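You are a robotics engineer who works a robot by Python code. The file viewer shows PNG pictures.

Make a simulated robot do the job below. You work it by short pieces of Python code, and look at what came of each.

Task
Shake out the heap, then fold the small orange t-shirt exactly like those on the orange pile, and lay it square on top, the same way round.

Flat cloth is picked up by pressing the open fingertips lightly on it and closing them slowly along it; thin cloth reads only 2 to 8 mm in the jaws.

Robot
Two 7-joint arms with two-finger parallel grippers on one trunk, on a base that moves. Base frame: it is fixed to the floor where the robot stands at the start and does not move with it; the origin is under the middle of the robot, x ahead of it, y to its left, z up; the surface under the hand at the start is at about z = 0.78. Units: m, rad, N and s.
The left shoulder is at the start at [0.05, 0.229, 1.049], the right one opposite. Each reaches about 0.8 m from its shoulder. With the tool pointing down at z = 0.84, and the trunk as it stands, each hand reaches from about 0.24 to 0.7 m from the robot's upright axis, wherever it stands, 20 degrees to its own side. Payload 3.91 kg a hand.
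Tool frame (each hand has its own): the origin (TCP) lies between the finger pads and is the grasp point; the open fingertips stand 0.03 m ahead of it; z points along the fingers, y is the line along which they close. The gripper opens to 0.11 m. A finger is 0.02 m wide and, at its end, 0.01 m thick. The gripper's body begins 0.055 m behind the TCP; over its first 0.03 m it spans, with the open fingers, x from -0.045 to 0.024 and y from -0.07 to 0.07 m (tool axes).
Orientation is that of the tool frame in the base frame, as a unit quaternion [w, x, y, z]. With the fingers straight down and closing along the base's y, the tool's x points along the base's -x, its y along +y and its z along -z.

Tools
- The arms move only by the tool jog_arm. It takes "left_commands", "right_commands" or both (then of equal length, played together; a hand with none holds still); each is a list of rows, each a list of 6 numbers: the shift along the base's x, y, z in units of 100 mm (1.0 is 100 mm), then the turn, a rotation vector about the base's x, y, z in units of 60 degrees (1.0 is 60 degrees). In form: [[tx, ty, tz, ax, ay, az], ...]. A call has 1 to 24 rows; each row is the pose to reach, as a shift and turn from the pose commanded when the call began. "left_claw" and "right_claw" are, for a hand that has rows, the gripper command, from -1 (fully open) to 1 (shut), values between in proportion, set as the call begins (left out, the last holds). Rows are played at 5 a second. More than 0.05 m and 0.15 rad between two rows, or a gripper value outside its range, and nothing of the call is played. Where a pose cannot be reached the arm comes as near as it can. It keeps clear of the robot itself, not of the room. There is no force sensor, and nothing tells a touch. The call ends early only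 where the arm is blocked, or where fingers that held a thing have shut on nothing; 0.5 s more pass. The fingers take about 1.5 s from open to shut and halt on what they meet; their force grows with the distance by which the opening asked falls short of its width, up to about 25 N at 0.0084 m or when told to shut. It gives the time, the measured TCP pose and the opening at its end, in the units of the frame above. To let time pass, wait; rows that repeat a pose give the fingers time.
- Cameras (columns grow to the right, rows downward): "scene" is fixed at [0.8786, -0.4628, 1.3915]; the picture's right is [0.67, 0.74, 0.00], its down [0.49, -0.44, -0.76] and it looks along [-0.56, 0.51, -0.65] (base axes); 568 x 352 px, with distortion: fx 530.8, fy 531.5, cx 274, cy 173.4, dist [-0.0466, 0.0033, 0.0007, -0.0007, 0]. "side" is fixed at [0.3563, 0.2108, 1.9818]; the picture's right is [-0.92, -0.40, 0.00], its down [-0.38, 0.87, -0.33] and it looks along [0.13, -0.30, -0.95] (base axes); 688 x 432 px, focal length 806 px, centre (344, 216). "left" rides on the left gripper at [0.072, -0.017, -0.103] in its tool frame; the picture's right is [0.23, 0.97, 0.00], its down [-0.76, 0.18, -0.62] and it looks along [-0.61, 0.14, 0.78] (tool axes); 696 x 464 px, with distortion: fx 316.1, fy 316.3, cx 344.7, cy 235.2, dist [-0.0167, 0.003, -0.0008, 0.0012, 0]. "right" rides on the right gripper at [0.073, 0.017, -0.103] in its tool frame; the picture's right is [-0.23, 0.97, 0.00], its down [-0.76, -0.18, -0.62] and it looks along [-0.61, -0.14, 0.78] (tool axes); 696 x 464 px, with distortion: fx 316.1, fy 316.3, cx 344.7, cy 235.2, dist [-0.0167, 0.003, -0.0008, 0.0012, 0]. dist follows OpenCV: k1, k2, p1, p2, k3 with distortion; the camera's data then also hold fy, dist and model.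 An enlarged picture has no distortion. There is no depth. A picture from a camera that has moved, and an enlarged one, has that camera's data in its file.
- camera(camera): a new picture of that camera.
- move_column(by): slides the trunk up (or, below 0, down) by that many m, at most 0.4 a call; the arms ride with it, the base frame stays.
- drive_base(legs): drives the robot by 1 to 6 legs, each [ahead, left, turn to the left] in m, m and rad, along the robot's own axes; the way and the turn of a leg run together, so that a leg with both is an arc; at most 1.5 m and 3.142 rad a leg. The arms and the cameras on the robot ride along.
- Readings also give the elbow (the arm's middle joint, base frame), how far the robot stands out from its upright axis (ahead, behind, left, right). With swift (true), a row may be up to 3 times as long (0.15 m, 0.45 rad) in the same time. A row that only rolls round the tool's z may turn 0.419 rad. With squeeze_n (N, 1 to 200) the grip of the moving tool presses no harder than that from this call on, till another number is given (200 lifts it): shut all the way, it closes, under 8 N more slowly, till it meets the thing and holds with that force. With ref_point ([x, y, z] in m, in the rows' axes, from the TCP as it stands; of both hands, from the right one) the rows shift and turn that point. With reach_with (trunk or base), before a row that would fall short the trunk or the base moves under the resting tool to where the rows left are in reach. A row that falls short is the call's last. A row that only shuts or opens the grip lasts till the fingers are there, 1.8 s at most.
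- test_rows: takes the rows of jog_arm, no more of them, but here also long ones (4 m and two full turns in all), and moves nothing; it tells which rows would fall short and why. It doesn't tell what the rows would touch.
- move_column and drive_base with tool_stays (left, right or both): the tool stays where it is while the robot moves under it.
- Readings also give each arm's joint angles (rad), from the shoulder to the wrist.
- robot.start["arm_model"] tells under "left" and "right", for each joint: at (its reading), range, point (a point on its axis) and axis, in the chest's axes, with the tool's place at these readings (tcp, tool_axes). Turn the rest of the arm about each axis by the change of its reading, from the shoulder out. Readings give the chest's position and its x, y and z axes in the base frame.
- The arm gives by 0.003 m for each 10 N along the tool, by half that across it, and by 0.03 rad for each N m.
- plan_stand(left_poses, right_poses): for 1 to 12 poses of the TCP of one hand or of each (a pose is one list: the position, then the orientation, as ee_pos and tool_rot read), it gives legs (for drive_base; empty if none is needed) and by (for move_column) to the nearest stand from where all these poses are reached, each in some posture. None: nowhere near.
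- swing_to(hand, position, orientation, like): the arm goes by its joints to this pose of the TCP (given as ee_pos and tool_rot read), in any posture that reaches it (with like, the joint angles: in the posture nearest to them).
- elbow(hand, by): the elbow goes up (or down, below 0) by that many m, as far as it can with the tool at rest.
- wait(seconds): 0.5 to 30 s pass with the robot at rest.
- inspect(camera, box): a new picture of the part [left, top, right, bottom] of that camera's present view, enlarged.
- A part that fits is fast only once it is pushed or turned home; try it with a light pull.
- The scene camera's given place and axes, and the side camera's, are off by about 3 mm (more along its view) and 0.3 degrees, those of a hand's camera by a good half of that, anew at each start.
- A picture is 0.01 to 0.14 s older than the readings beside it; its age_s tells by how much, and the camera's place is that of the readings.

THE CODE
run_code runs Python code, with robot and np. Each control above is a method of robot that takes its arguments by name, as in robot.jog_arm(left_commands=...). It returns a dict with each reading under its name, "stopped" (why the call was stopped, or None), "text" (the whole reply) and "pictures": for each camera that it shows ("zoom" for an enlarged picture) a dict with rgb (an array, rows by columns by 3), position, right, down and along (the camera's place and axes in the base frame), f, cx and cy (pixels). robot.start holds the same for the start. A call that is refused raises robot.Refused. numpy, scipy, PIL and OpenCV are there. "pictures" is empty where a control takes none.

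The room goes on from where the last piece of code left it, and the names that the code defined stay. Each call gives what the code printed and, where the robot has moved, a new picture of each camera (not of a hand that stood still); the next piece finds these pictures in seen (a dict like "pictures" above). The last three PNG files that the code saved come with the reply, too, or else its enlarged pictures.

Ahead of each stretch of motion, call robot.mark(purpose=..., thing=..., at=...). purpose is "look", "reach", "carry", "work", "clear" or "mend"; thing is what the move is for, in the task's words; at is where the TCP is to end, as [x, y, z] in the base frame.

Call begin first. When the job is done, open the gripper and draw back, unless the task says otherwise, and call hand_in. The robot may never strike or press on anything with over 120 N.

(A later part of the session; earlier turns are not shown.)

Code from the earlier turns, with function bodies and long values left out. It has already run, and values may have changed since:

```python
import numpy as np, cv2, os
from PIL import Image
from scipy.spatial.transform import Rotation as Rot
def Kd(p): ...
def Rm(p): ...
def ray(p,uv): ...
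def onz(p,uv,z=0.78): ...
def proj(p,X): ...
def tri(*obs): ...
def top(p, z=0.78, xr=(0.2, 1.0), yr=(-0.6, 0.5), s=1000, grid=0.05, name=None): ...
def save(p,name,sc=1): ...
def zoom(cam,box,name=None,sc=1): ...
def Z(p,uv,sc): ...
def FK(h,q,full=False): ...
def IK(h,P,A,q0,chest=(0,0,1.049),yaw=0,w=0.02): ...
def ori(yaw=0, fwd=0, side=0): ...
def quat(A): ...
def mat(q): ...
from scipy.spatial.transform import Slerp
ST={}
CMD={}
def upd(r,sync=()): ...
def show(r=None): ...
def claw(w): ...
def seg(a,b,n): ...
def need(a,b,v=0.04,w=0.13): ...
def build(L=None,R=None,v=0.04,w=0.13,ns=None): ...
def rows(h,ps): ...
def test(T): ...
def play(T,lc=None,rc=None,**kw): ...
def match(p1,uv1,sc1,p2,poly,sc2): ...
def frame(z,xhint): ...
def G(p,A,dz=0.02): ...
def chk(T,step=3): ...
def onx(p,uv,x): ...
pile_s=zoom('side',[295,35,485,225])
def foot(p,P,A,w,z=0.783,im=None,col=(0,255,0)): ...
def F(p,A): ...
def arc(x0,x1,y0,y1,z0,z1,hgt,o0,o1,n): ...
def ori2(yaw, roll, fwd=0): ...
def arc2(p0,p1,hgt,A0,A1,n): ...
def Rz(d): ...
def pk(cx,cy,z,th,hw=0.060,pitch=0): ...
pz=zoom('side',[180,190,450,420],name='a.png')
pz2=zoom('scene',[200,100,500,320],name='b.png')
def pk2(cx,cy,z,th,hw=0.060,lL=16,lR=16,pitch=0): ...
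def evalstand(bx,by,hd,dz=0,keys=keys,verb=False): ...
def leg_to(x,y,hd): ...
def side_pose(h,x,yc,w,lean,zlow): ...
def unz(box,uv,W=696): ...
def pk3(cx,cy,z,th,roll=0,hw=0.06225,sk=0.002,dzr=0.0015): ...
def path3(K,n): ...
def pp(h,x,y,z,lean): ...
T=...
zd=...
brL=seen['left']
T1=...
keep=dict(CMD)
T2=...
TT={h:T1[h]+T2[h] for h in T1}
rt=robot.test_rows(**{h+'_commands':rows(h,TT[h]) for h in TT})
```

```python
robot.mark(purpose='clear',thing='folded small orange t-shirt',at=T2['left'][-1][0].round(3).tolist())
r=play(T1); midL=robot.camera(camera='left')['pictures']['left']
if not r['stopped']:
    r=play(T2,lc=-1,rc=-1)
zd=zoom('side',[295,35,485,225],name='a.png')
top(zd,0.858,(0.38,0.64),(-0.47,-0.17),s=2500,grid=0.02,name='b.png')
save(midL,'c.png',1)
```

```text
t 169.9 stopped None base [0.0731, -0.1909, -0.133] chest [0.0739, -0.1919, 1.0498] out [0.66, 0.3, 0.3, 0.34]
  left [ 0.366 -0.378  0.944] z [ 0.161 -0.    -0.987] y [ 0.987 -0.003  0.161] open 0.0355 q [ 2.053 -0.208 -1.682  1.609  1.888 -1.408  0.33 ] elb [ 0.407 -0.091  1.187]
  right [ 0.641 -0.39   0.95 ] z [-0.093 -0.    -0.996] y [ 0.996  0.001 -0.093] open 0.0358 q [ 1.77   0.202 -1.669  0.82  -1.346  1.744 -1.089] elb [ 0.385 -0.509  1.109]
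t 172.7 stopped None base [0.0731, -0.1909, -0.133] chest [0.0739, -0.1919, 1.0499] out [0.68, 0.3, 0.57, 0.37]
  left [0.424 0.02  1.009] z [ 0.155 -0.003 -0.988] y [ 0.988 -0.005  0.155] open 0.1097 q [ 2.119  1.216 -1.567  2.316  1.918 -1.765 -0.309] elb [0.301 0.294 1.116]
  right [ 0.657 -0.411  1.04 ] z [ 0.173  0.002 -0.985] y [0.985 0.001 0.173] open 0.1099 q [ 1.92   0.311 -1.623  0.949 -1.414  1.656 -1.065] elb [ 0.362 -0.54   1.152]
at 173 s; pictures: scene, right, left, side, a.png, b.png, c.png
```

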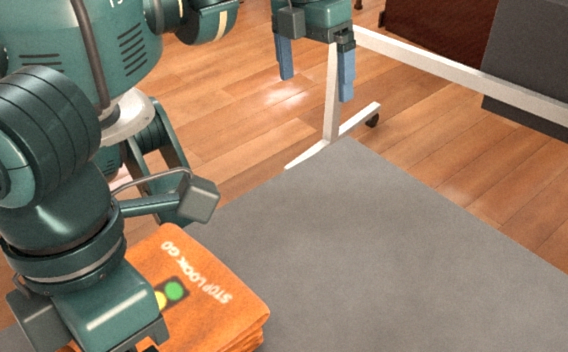

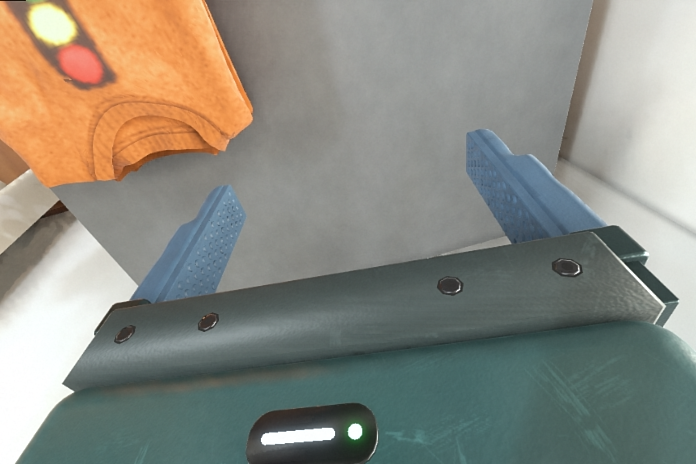

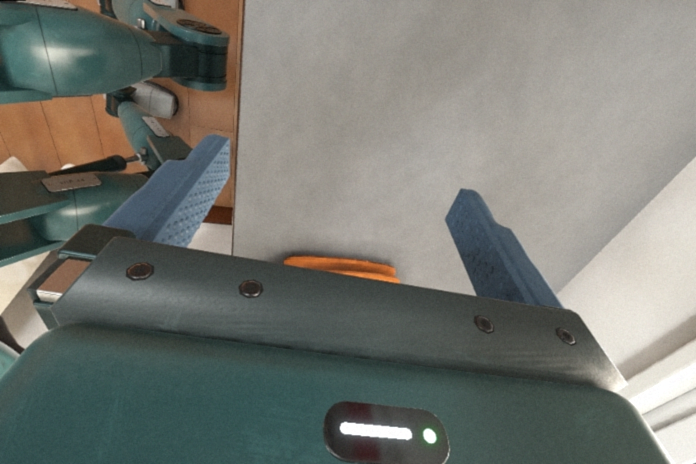

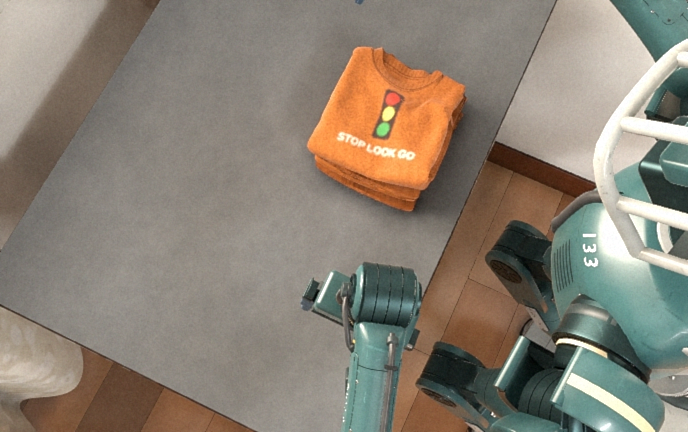

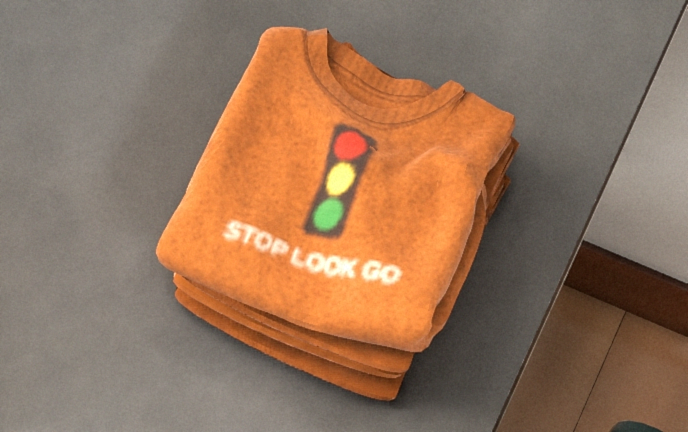

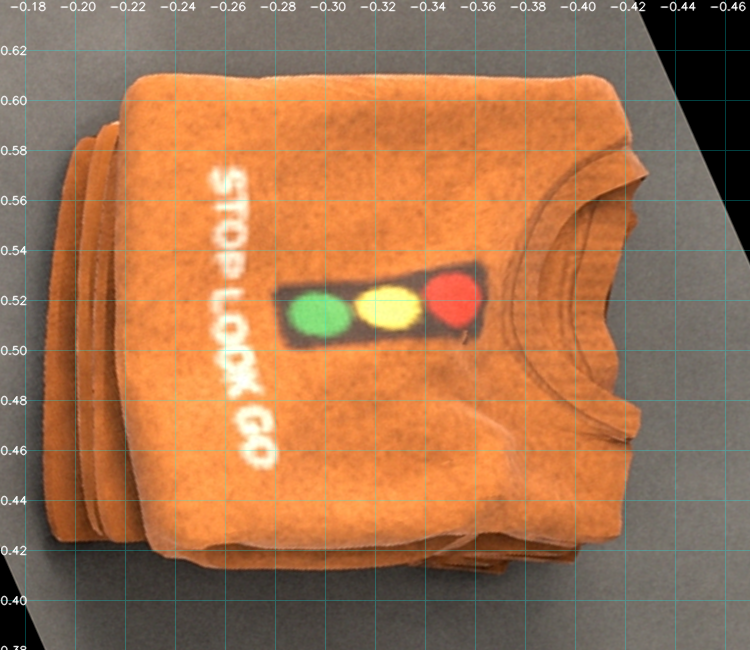

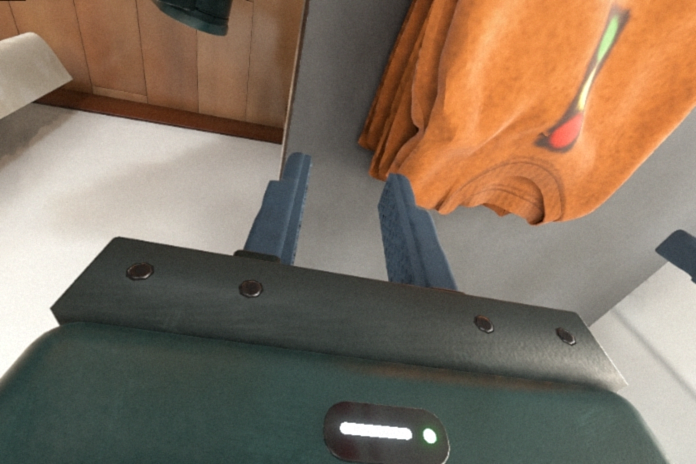

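```python
fin=dict(seen)
zs=zoom('scene',[100,200,290,352],name='a.png',sc=2)
def sweep(pa,pb,xr=(0.40,0.63),yr=(-0.45,-0.20),zsr=np.arange(0.83,0.915,0.002),s=1000,win=17,hp=5):
    sc=[]
    for z in zsr:
        A=top(pa,z,xr,yr,s=s,grid=0).astype(np.float32); B=top(pb,z,xr,yr,s=s,grid=0).astype(np.float32)
        A=np.log(A.sum(2)+10); B=np.log(B.sum(2)+10)
        A=cv2.GaussianBlur(A,(0,0),1.0)-cv2.GaussianBlur(A,(0,0),hp); B=cv2.GaussianBlur(B,(0,0),1.0)-cv2.GaussianBlur(B,(0,0),hp)
        bl=lambda X:cv2.blur(X,(win,win))
        sc.append(bl(A*B)/np.sqrt(bl(A*A)*bl(B*B)+1e-10))
    sc=np.array(sc); return zsr[sc.argmax(0)],sc.max(0)
np.set_printoptions(linewidth=200)
for nm,(pa,pb) in {'side-scene':(zd,zs),'side-midL':(zd,midL),'brL-midL':(brL,midL),'side-R':(zd,fin['right'])}.items():
    H,C=sweep(pa,pb); print(nm,' columns y=-0.23..-0.41')
    for x in np.arange(0.59,0.42,-0.02):
        i=int((0.63-x)*1000)
        print('%.2f'%x,' '.join(('%4d'%(H[i,int((-0.2-y)*1000)]*1000) if C[i,int((-0.2-y)*1000)]>0.55 else '   .') for y in np.arange(-0.23,-0.42,-0.02)))
```

```text
side-scene  columns y=-0.23..-0.41
0.59  866    .    .  878    .  896    .    .    .    .
0.57  868  876  874    .    .    .    .    .    .    .
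0.55  902    .  872    .  868    .    .    .    .    .
0.53  902  868    .  866  870  866  870  840  892    .
0.51  898  864  864    .  842  838    .    .    .    .
0.49  864  868    .  882    .  880    .    .    .    .
0.47  860  880  882    .    .    .  856    .    .  904
0.45  862  884    .    .    .    .    .  894    .    .
0.43  914  884  914  876    .  854  876  876    .    .
side-midL  columns y=-0.23..-0.41
0.59    .    .    .    .    .  866    .  868  864  860
0.57    .  844    .    .    .  860  860  862  856  856
0.55    .  850    .    .  862    .  862    .  874  854
0.53    .    .    .    .  862    .    .  860  850  838
0.51    .    .  882    .  902  876    .  862    .  848
0.49    .    .    .    .  876  876  870  862  860  858
0.47    .    .    .    .  872  872  868  864  860  860
0.45    .    .  830    .    .  868  872    .  862  862
0.43    .    .    .    .  880  870    .  898  840    .
brL-midL  columns y=-0.23..-0.41
0.59    .    .    .    .    .    .    .    .    .    .
0.57    .    .    .    .    .    .    .    .  834  878
0.55    .    .    .    .    .    .    .  842  874  880
0.53    .    .    .    .    .    .    .  858  870  848
0.51    .    .  830    .  888    .  880  868  874  846
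0.49    .    .  860    .    .  878  878  866  860  856
0.47    .    .  876    .  834  878  872  868  864  864
0.45    .    .    .    .  862  874  874  872  866  866
0.43    .    .    .  830  912  854  882  876  838  902
side-R  columns y=-0.23..-0.41
0.59    .    .    .    .    .    .  878  876  872  870
0.57    .    .    .    .    .    .    .  872  850  866
0.55    .    .    .    .    .    .  874  882    .  858
0.53    .    .    .  830    .  876  880  876  868  880
0.51    .    .    .    .    .  886  880    .    .  862
0.49    .    .    .    .    .  906  878  870  868  866
0.47    .    .    .    .    .    .    .  842  868  868
0.45    .    .  830    .    .  880  844    .  870  882
0.43    .    .    .    .    .    .    .    .    .    .
at 173 s; pictures: a.png
```

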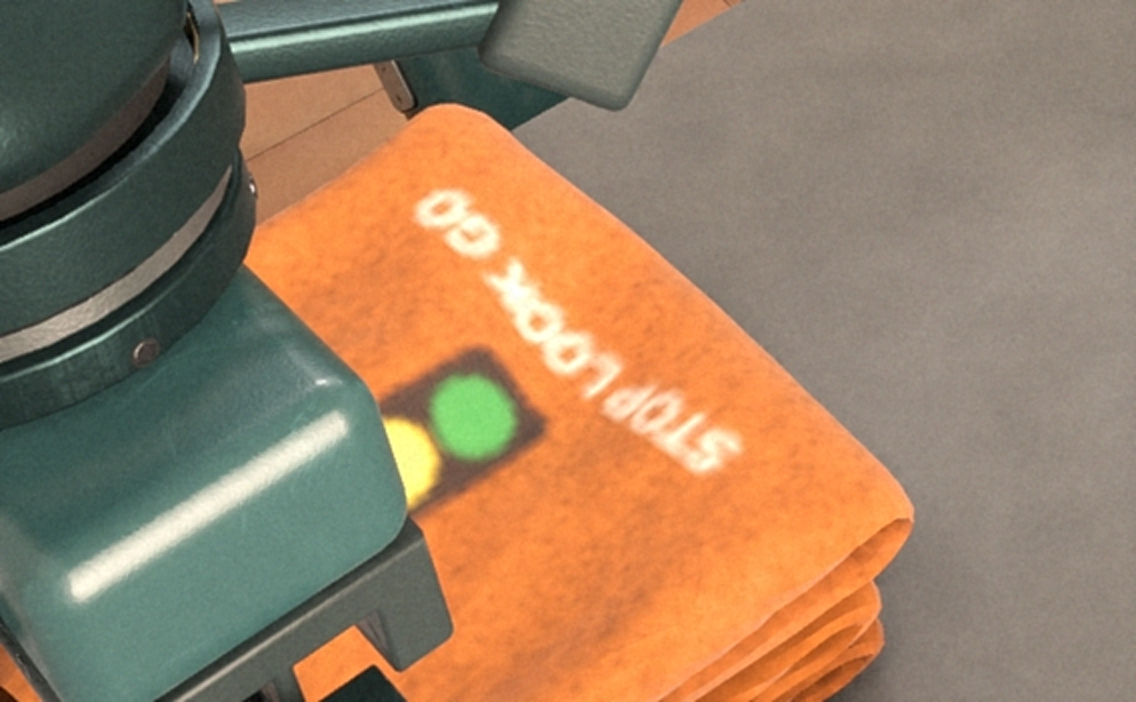

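```python
print('now  O',tri((zd,(393,274)),(zs,(221.5,104))),' S',tri((zd,(233,231)),(zs,(357,226))),' green',tri((zd,(328,214)),(zs,(236,208))))
print('table O',tri((pz,(256,267)),(pz2,(326,166))),' S',tri((pz,(308,139)),(pz2,(253,224))),' green',tri((pz,(313,221)),(pz2,(270,177))))
print('fold corners now',tri((zd,(157,252)),(zs,(456,260))),tri((zd,(424,349)),(zs,(219,54))))
def outline(p,pts,z): return np.array([onz(p,uv,z)[:2] for uv in pts])
new=outline(zd,[(157,256),(424,350),(516,118),(266,27)],0.858)
old=outline(pile_s,[(174,276),(406,376),(519,144),(285,44)],0.83)
for nm,Q in(('new',new),('old',old)):
    ax=(Q[2]+Q[3]-Q[0]-Q[1])/2; ac=(Q[0]+Q[3]-Q[1]-Q[2])/2
    print(nm,Q.round(3).tolist(),'centre',Q.mean(0).round(4),'len',np.linalg.norm(ax).round(3),'wid',np.linalg.norm(ac).round(3),'axis deg',np.degrees(np.arctan2(ax[1],ax[0])).round(1),'across deg',np.degrees(np.arctan2(ac[1],ac[0])).round(1))
Image.fromarray(np.hstack([pile_s['rgb'][:,120:560],zd['rgb'][:,120:560]])).save('a.png')
z2=zoom('side',[390,60,475,215],name='b.png',sc=2)
z3=zoom('right',[20,0,280,200],name='c.png',sc=1)
```

```text
now  O (array([ 0.455, -0.264,  0.883]), [6.94246433417278e-05, 6.942464334169691e-05])  S (array([ 0.564, -0.254,  0.874]), [0.0006541234875113911, 0.0006541234875112342])  green (array([ 0.512, -0.293,  0.871]), [0.0010702482986203149, 0.0010702482986202444])
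table O (array([0.548, 0.051, 0.817]), [0.0005072111361570929, 0.0005072111361573071])  S (array([ 0.553, -0.059,  0.819]), [8.763466076055212e-05, 8.763466076051563e-05])  green (array([ 0.522, -0.   ,  0.817]), [0.00034706894249302836, 0.00034706894249300835])
fold corners now (array([ 0.607, -0.225,  0.862]), [0.00043564876055750767, 0.0004356487605576963]) (array([ 0.414, -0.234,  0.869]), [0.006017610083215134, 0.006017610083215106])
new [[0.607, -0.223], [0.418, -0.233], [0.424, -0.416], [0.609, -0.413]] centre [ 0.515 -0.321] len 0.187 wid 0.187 axis deg -88.8 across deg 1.9
old [[0.596, -0.225], [0.424, -0.221], [0.416, -0.414], [0.598, -0.421]] centre [ 0.509 -0.32 ] len 0.194 wid 0.177 axis deg -90.9 across deg -1.8
at 173 s; pictures: a.png, b.png, c.png
```

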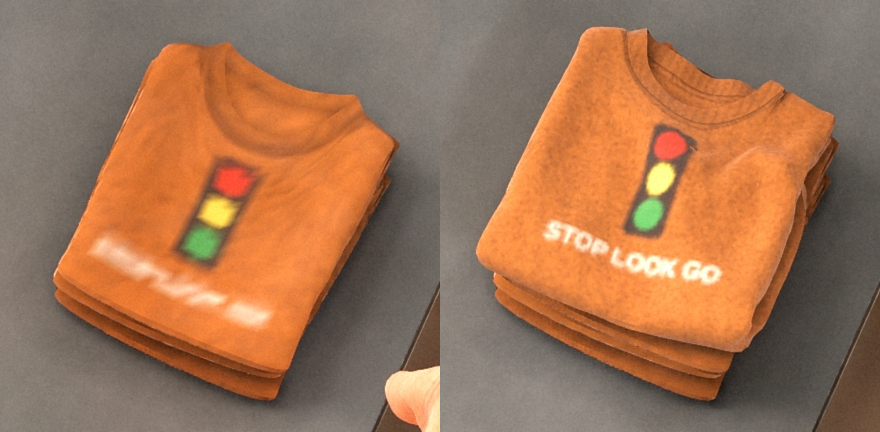

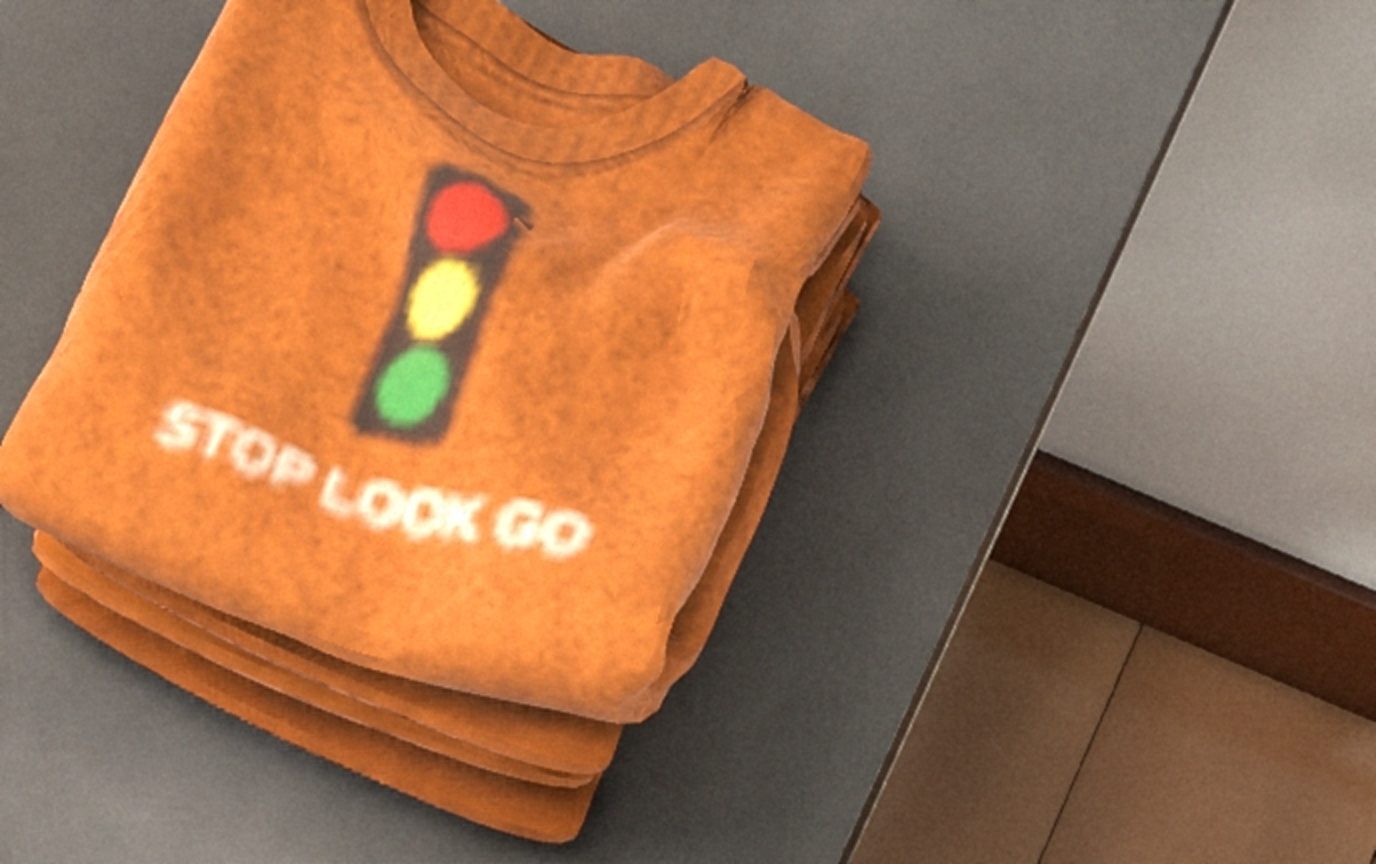

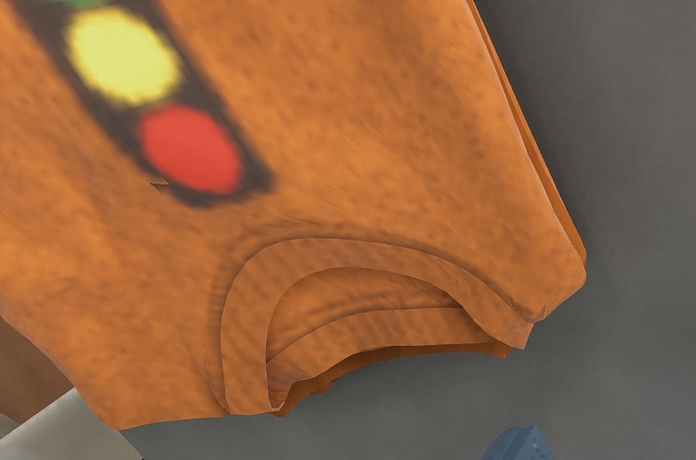

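```python
AS=ori(-180,0,0)
mid=Slerp([0,1],Rot.from_matrix([CMD['left'][1],AS]))
T=build(L=[F((0.44,-0.17,0.96),mid(0.55).as_matrix()),F((0.449,-0.30,0.925),mid(0.95).as_matrix()),F((0.45,-0.322,0.895),AS),F((0.45,-0.322,0.863),AS)],v=[0.04,0.035,0.02,0.012])
test(T); chk(T,3)
im=foot(zd,F((0.45,-0.322,0.875),AS)[0],AS,0.024,z=0.878); im=foot(zd,F((0.45,-0.322,0.875),AS)[0],AS,0.11,z=0.872,im=im,col=(0,0,255)); Image.fromarray(im).save('a.png')
```

```text
17 rows: every row is in reach
l 0 [ 0.427 -0.007  1.007] [ 2.095  1.113 -1.566  2.295  1.922 -1.724 -0.354] 0.0 0.0 elb [0.258 0.306 1.128]
l 3 [ 0.433 -0.088  0.998] [ 2.024  0.826 -1.552  2.2    1.918 -1.637 -0.542] 0.0 0.0 elb [0.326 0.251 1.149]
l 6 [ 0.438 -0.169  0.99 ] [ 1.956  0.544 -1.539  2.03   1.898 -1.602 -0.803] 0.0 0.0 elb [0.379 0.181 1.154]
l 9 [ 0.444 -0.248  0.969] [ 1.877  0.282 -1.547  1.808  1.851 -1.588 -1.145] 0.0 0.0 elb [0.413 0.104 1.142]
l 12 [ 0.449 -0.311  0.94 ] [ 1.806  0.07  -1.574  1.587  1.803 -1.578 -1.452] 0.0 0.0 elb [0.426 0.039 1.122]
l 15 [ 0.45  -0.322  0.904] [ 1.748  0.034 -1.623  1.565  1.748 -1.526 -1.486] 0.0 0.0 elb [0.43  0.028 1.104]
l 16 [ 0.45  -0.322  0.893] [ 1.731  0.033 -1.639  1.569  1.732 -1.509 -1.483] 0.0 0.0 elb [0.431 0.028 1.098]
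at 173 s; pictures: scene, side, a.png
```

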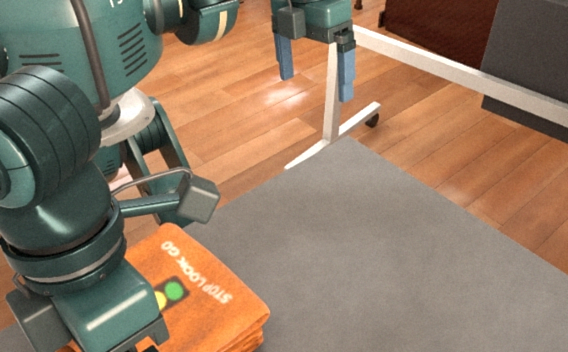

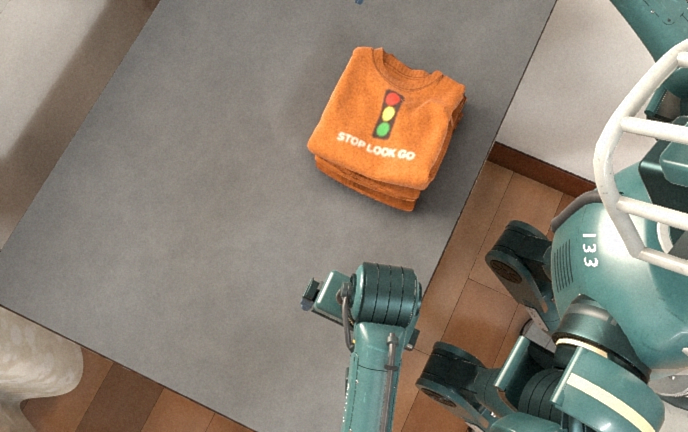

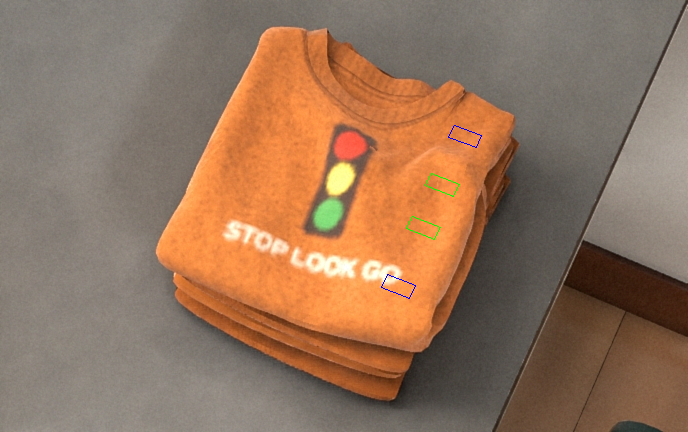

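```python
robot.mark(purpose='reach',thing='folded small orange t-shirt on the pile',at=[0.45,-0.322,0.893])
r=play(T,lc=claw(0.024))
print((np.array(ST['left_ee_pos'])-CMD['left'][0]).round(4))
p1=zoom('left',[150,20,560,300],name='a.png')
if not r['stopped'] and abs(ST['left_ee_pos'][2]-0.893)<0.004:
    robot.mark(purpose='work',thing='smooth the folded t-shirt',at=[0.45,-0.322,0.892])
    T=build(L=[F((0.45,-0.322,0.862),AS)],ns=[6])
    r=play(T,lc=-1)
    print((np.array(ST['left_ee_pos'])-CMD['left'][0]).round(4))
    p2=zoom('left',[150,20,560,300],name='b.png')
    zs=zoom('scene',[100,200,290,352],name='c.png',sc=1)
```

```text
t 177.0 stopped None base [0.0731, -0.1909, -0.133] chest [0.0738, -0.1918, 1.0499] out [0.68, 0.3, 0.3, 0.37]
  left [ 0.449 -0.323  0.893] z [ 0.002  0.002 -1.   ] y [ 0.002 -1.    -0.002] open 0.0235 q [ 1.74   0.037 -1.646  1.576  1.738 -1.503 -1.475] elb [ 0.457 -0.023  1.101]
  right [ 0.657 -0.411  1.04 ] z [ 0.172  0.003 -0.985] y [0.985 0.001 0.172] open 0.1099 q [ 1.932  0.309 -1.651  0.949 -1.391  1.644 -1.066] elb [ 0.361 -0.539  1.155]
[-0.001 -0.001  0.   ]
t 179.4 stopped None base [0.0731, -0.1909, -0.133] chest [0.0738, -0.1918, 1.0499] out [0.68, 0.3, 0.3, 0.37]
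  left [ 0.449 -0.322  0.892] z [ 0.002  0.002 -1.   ] y [ 0.002 -1.    -0.002] open 0.1097 q [ 1.738  0.037 -1.648  1.576  1.737 -1.503 -1.475] elb [ 0.457 -0.023  1.1  ]
  right [ 0.657 -0.411  1.04 ] z [ 0.172  0.003 -0.985] y [0.985 0.001 0.172] open 0.1099 q [ 1.932  0.309 -1.651  0.949 -1.391  1.644 -1.066] elb [ 0.361 -0.539  1.155]
[-0.001 -0.     0.   ]
at 180 s; pictures: scene, left, side, a.png, b.png, c.png
```

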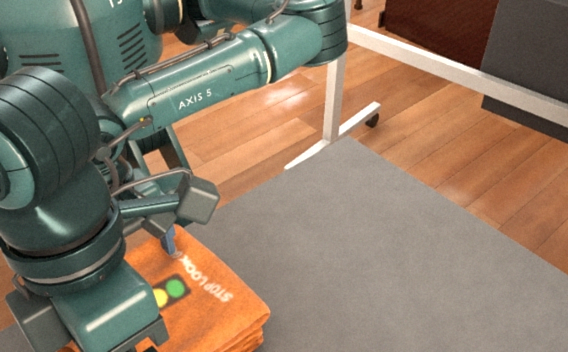

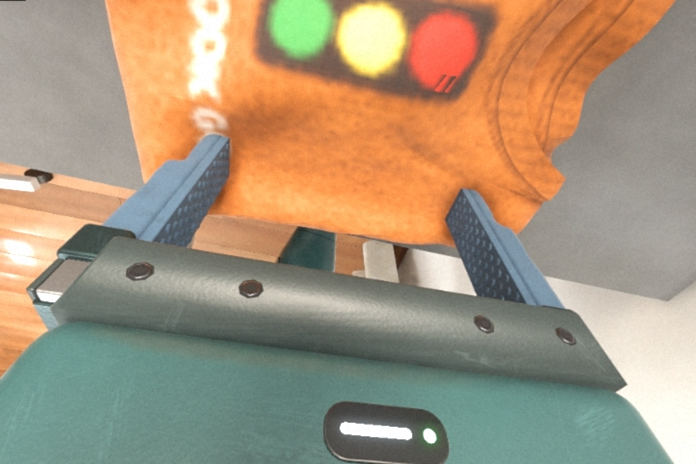

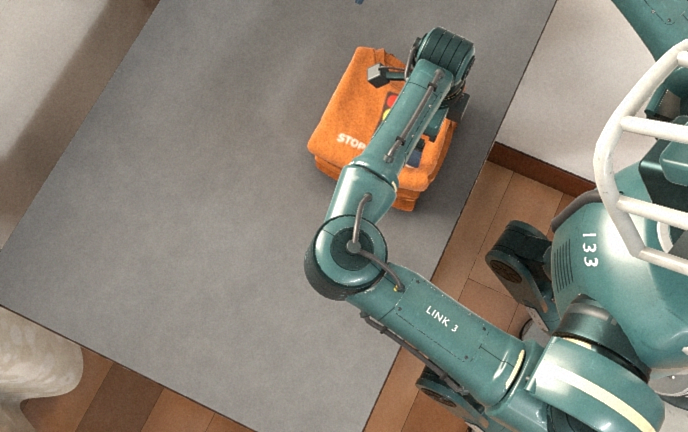

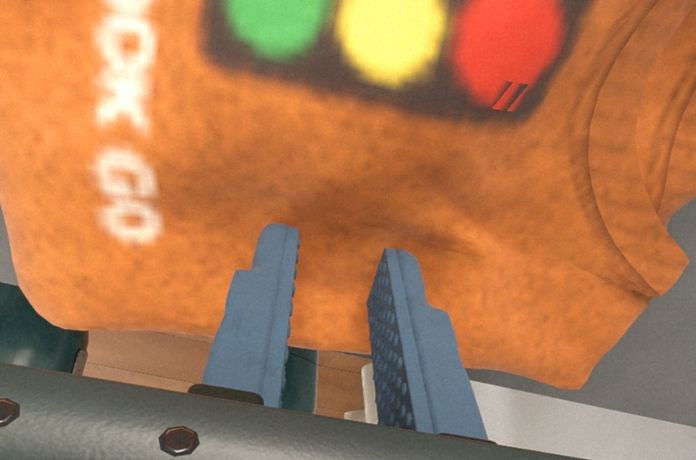

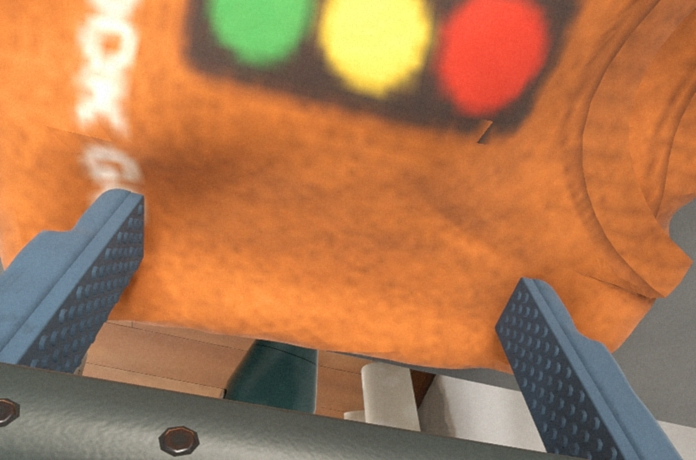

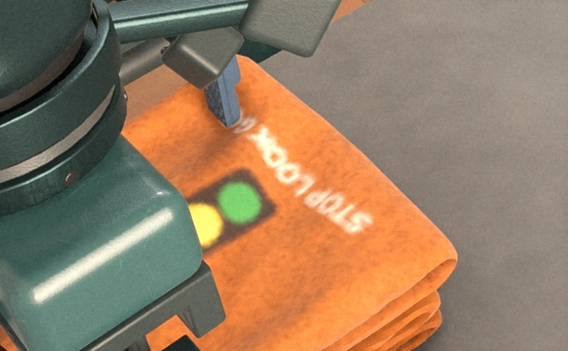

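```python
T=build(L=[F((0.45,-0.322,0.895),AS),F((0.448,-0.30,0.935),AS),F((0.44,-0.17,0.97),AS),F((0.43,0.03,0.98),AS)],v=[0.012,0.025,0.04,0.04])
rt=robot.test_rows(left_commands=rows('left',T['left'])); print(rt['text'][:200])
if 'every row is in reach' in rt['text']:
    robot.mark(purpose='clear',thing='folded small orange t-shirt',at=[0.43,0.03,1.01])
    r=play(T)
    zd=zoom('side',[295,35,485,225],name='a.png')
    top(zd,0.858,(0.38,0.64),(-0.47,-0.17),s=2500,grid=0.02,name='b.png')
    zs=zoom('scene',[100,200,290,352],name='c.png',sc=2)
```

```text
every row is in reach
t 183.0 stopped None base [0.0731, -0.1909, -0.133] chest [0.0739, -0.192, 1.0498] out [0.68, 0.3, 0.57, 0.37]
  left [0.429 0.03  1.01 ] z [-0.     0.002 -1.   ] y [ 0.002 -1.    -0.002] open 0.1099 q [ 1.932  1.194 -1.407  2.201  1.988 -1.885 -1.916] elb [0.315 0.29  1.1  ]
  right [ 0.657 -0.411  1.04 ] z [ 0.172  0.003 -0.985] y [0.985 0.001 0.172] open 0.1099 q [ 1.932  0.309 -1.651  0.949 -1.391  1.644 -1.066] elb [ 0.361 -0.539  1.155]
at 183 s; pictures: scene, left, side, a.png, b.png, c.png
```

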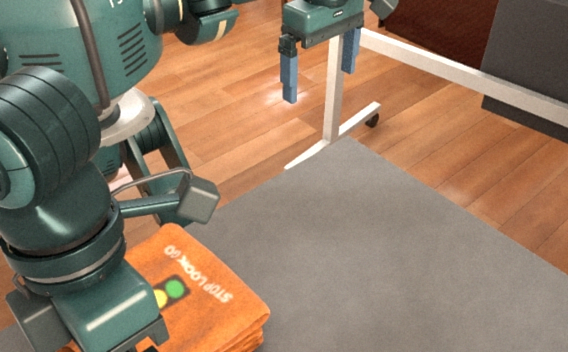

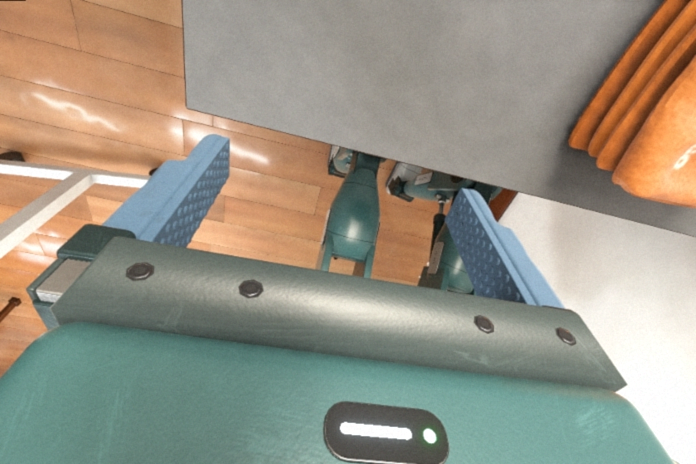

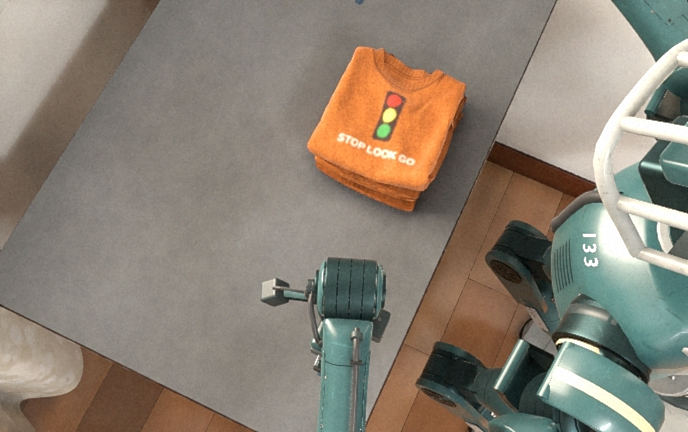

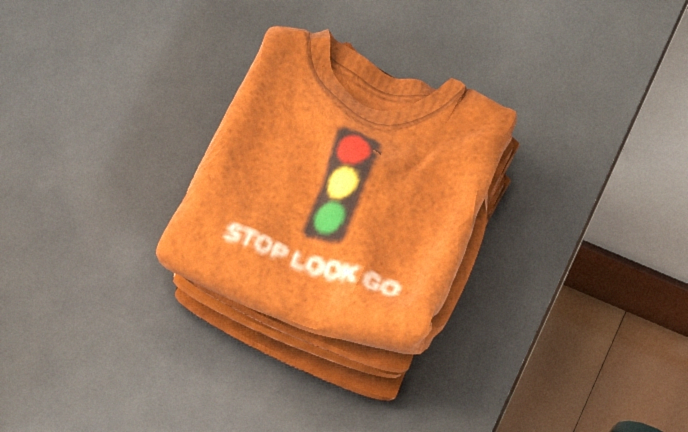

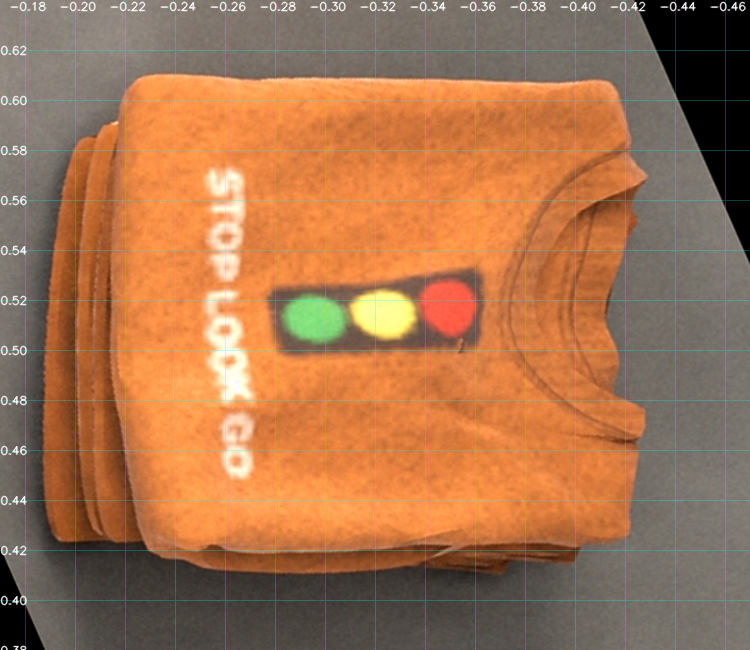

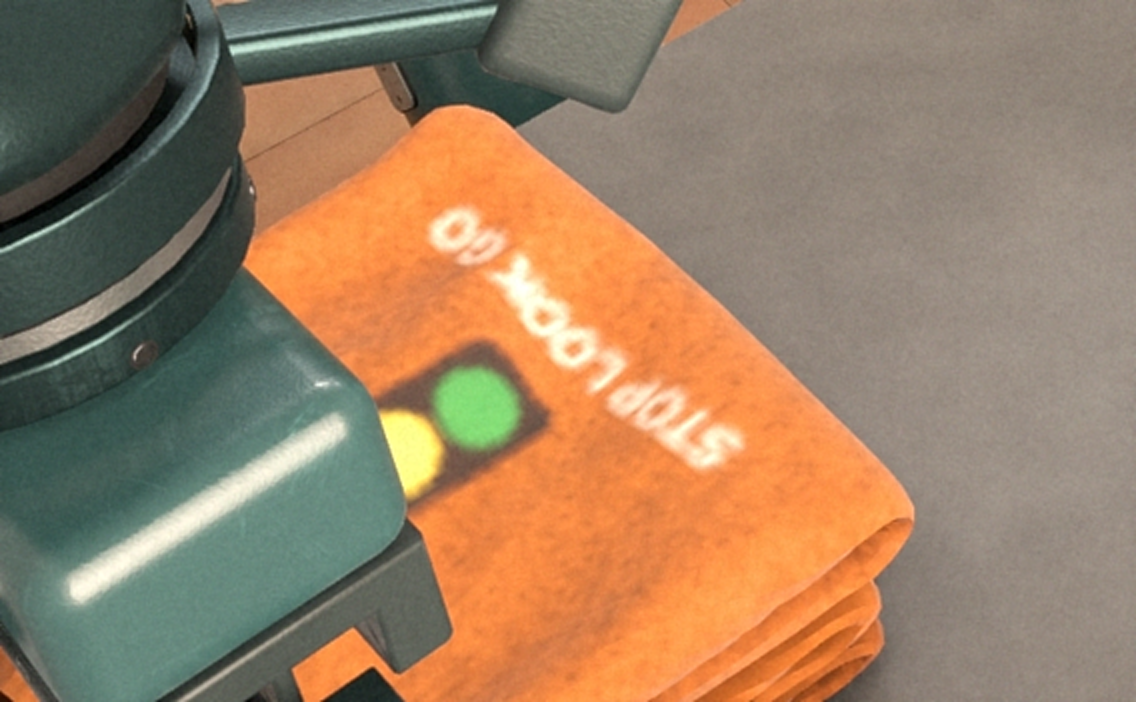

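```python
print('O',tri((zd,(392,289)),(zs,(227.5,115))),' S',tri((zd,(233,233)),(zs,(358,223))),' green',tri((zd,(330,217)),(zs,(239,204))))
new=outline(zd,[(157,256),(421,354),(516,114),(268,26)],0.858)
for nm,Q in(('new',new),('old',old)):
    ax=(Q[2]+Q[3]-Q[0]-Q[1])/2; ac=(Q[0]+Q[3]-Q[1]-Q[2])/2
    print(nm,'centre',Q.mean(0).round(4),'len',np.linalg.norm(ax).round(3),'wid',np.linalg.norm(ac).round(3),'axis deg',np.degrees(np.arctan2(ax[1],ax[0])).round(1),'across deg',np.degrees(np.arctan2(ac[1],ac[0])).round(1))
Image.fromarray(np.hstack([pile_s['rgb'][:,120:560],zd['rgb'][:,120:560]])).save('a.png')
```

```text
O (array([ 0.453, -0.26 ,  0.869]), [0.00042438350605241207, 0.0004243835060525982])  S (array([ 0.564, -0.253,  0.874]), [0.0007748707983167685, 0.0007748707983168033])  green (array([ 0.51 , -0.291,  0.871]), [0.00035019000585986647, 0.0003501900058599578])
new centre [ 0.515 -0.322] len 0.19 wid 0.186 axis deg -88.9 across deg 1.7
old centre [ 0.509 -0.32 ] len 0.194 wid 0.177 axis deg -90.9 across deg -1.8
at 183 s; pictures: a.png
```

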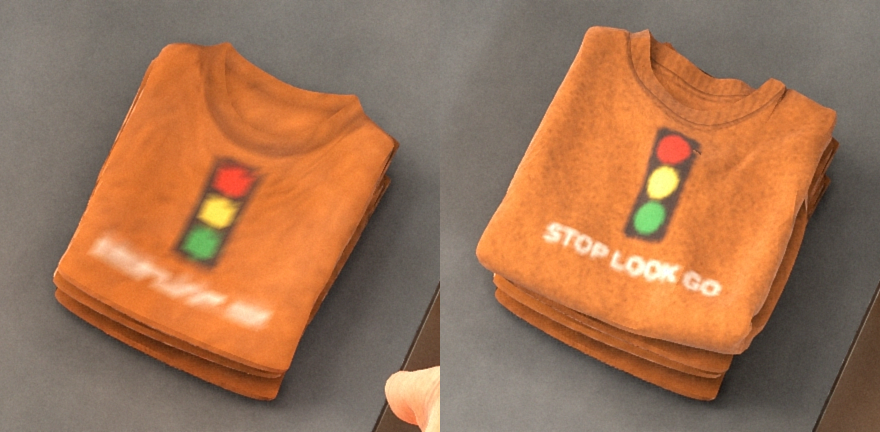

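Request:
hand_in()

```text
Handed in.
```

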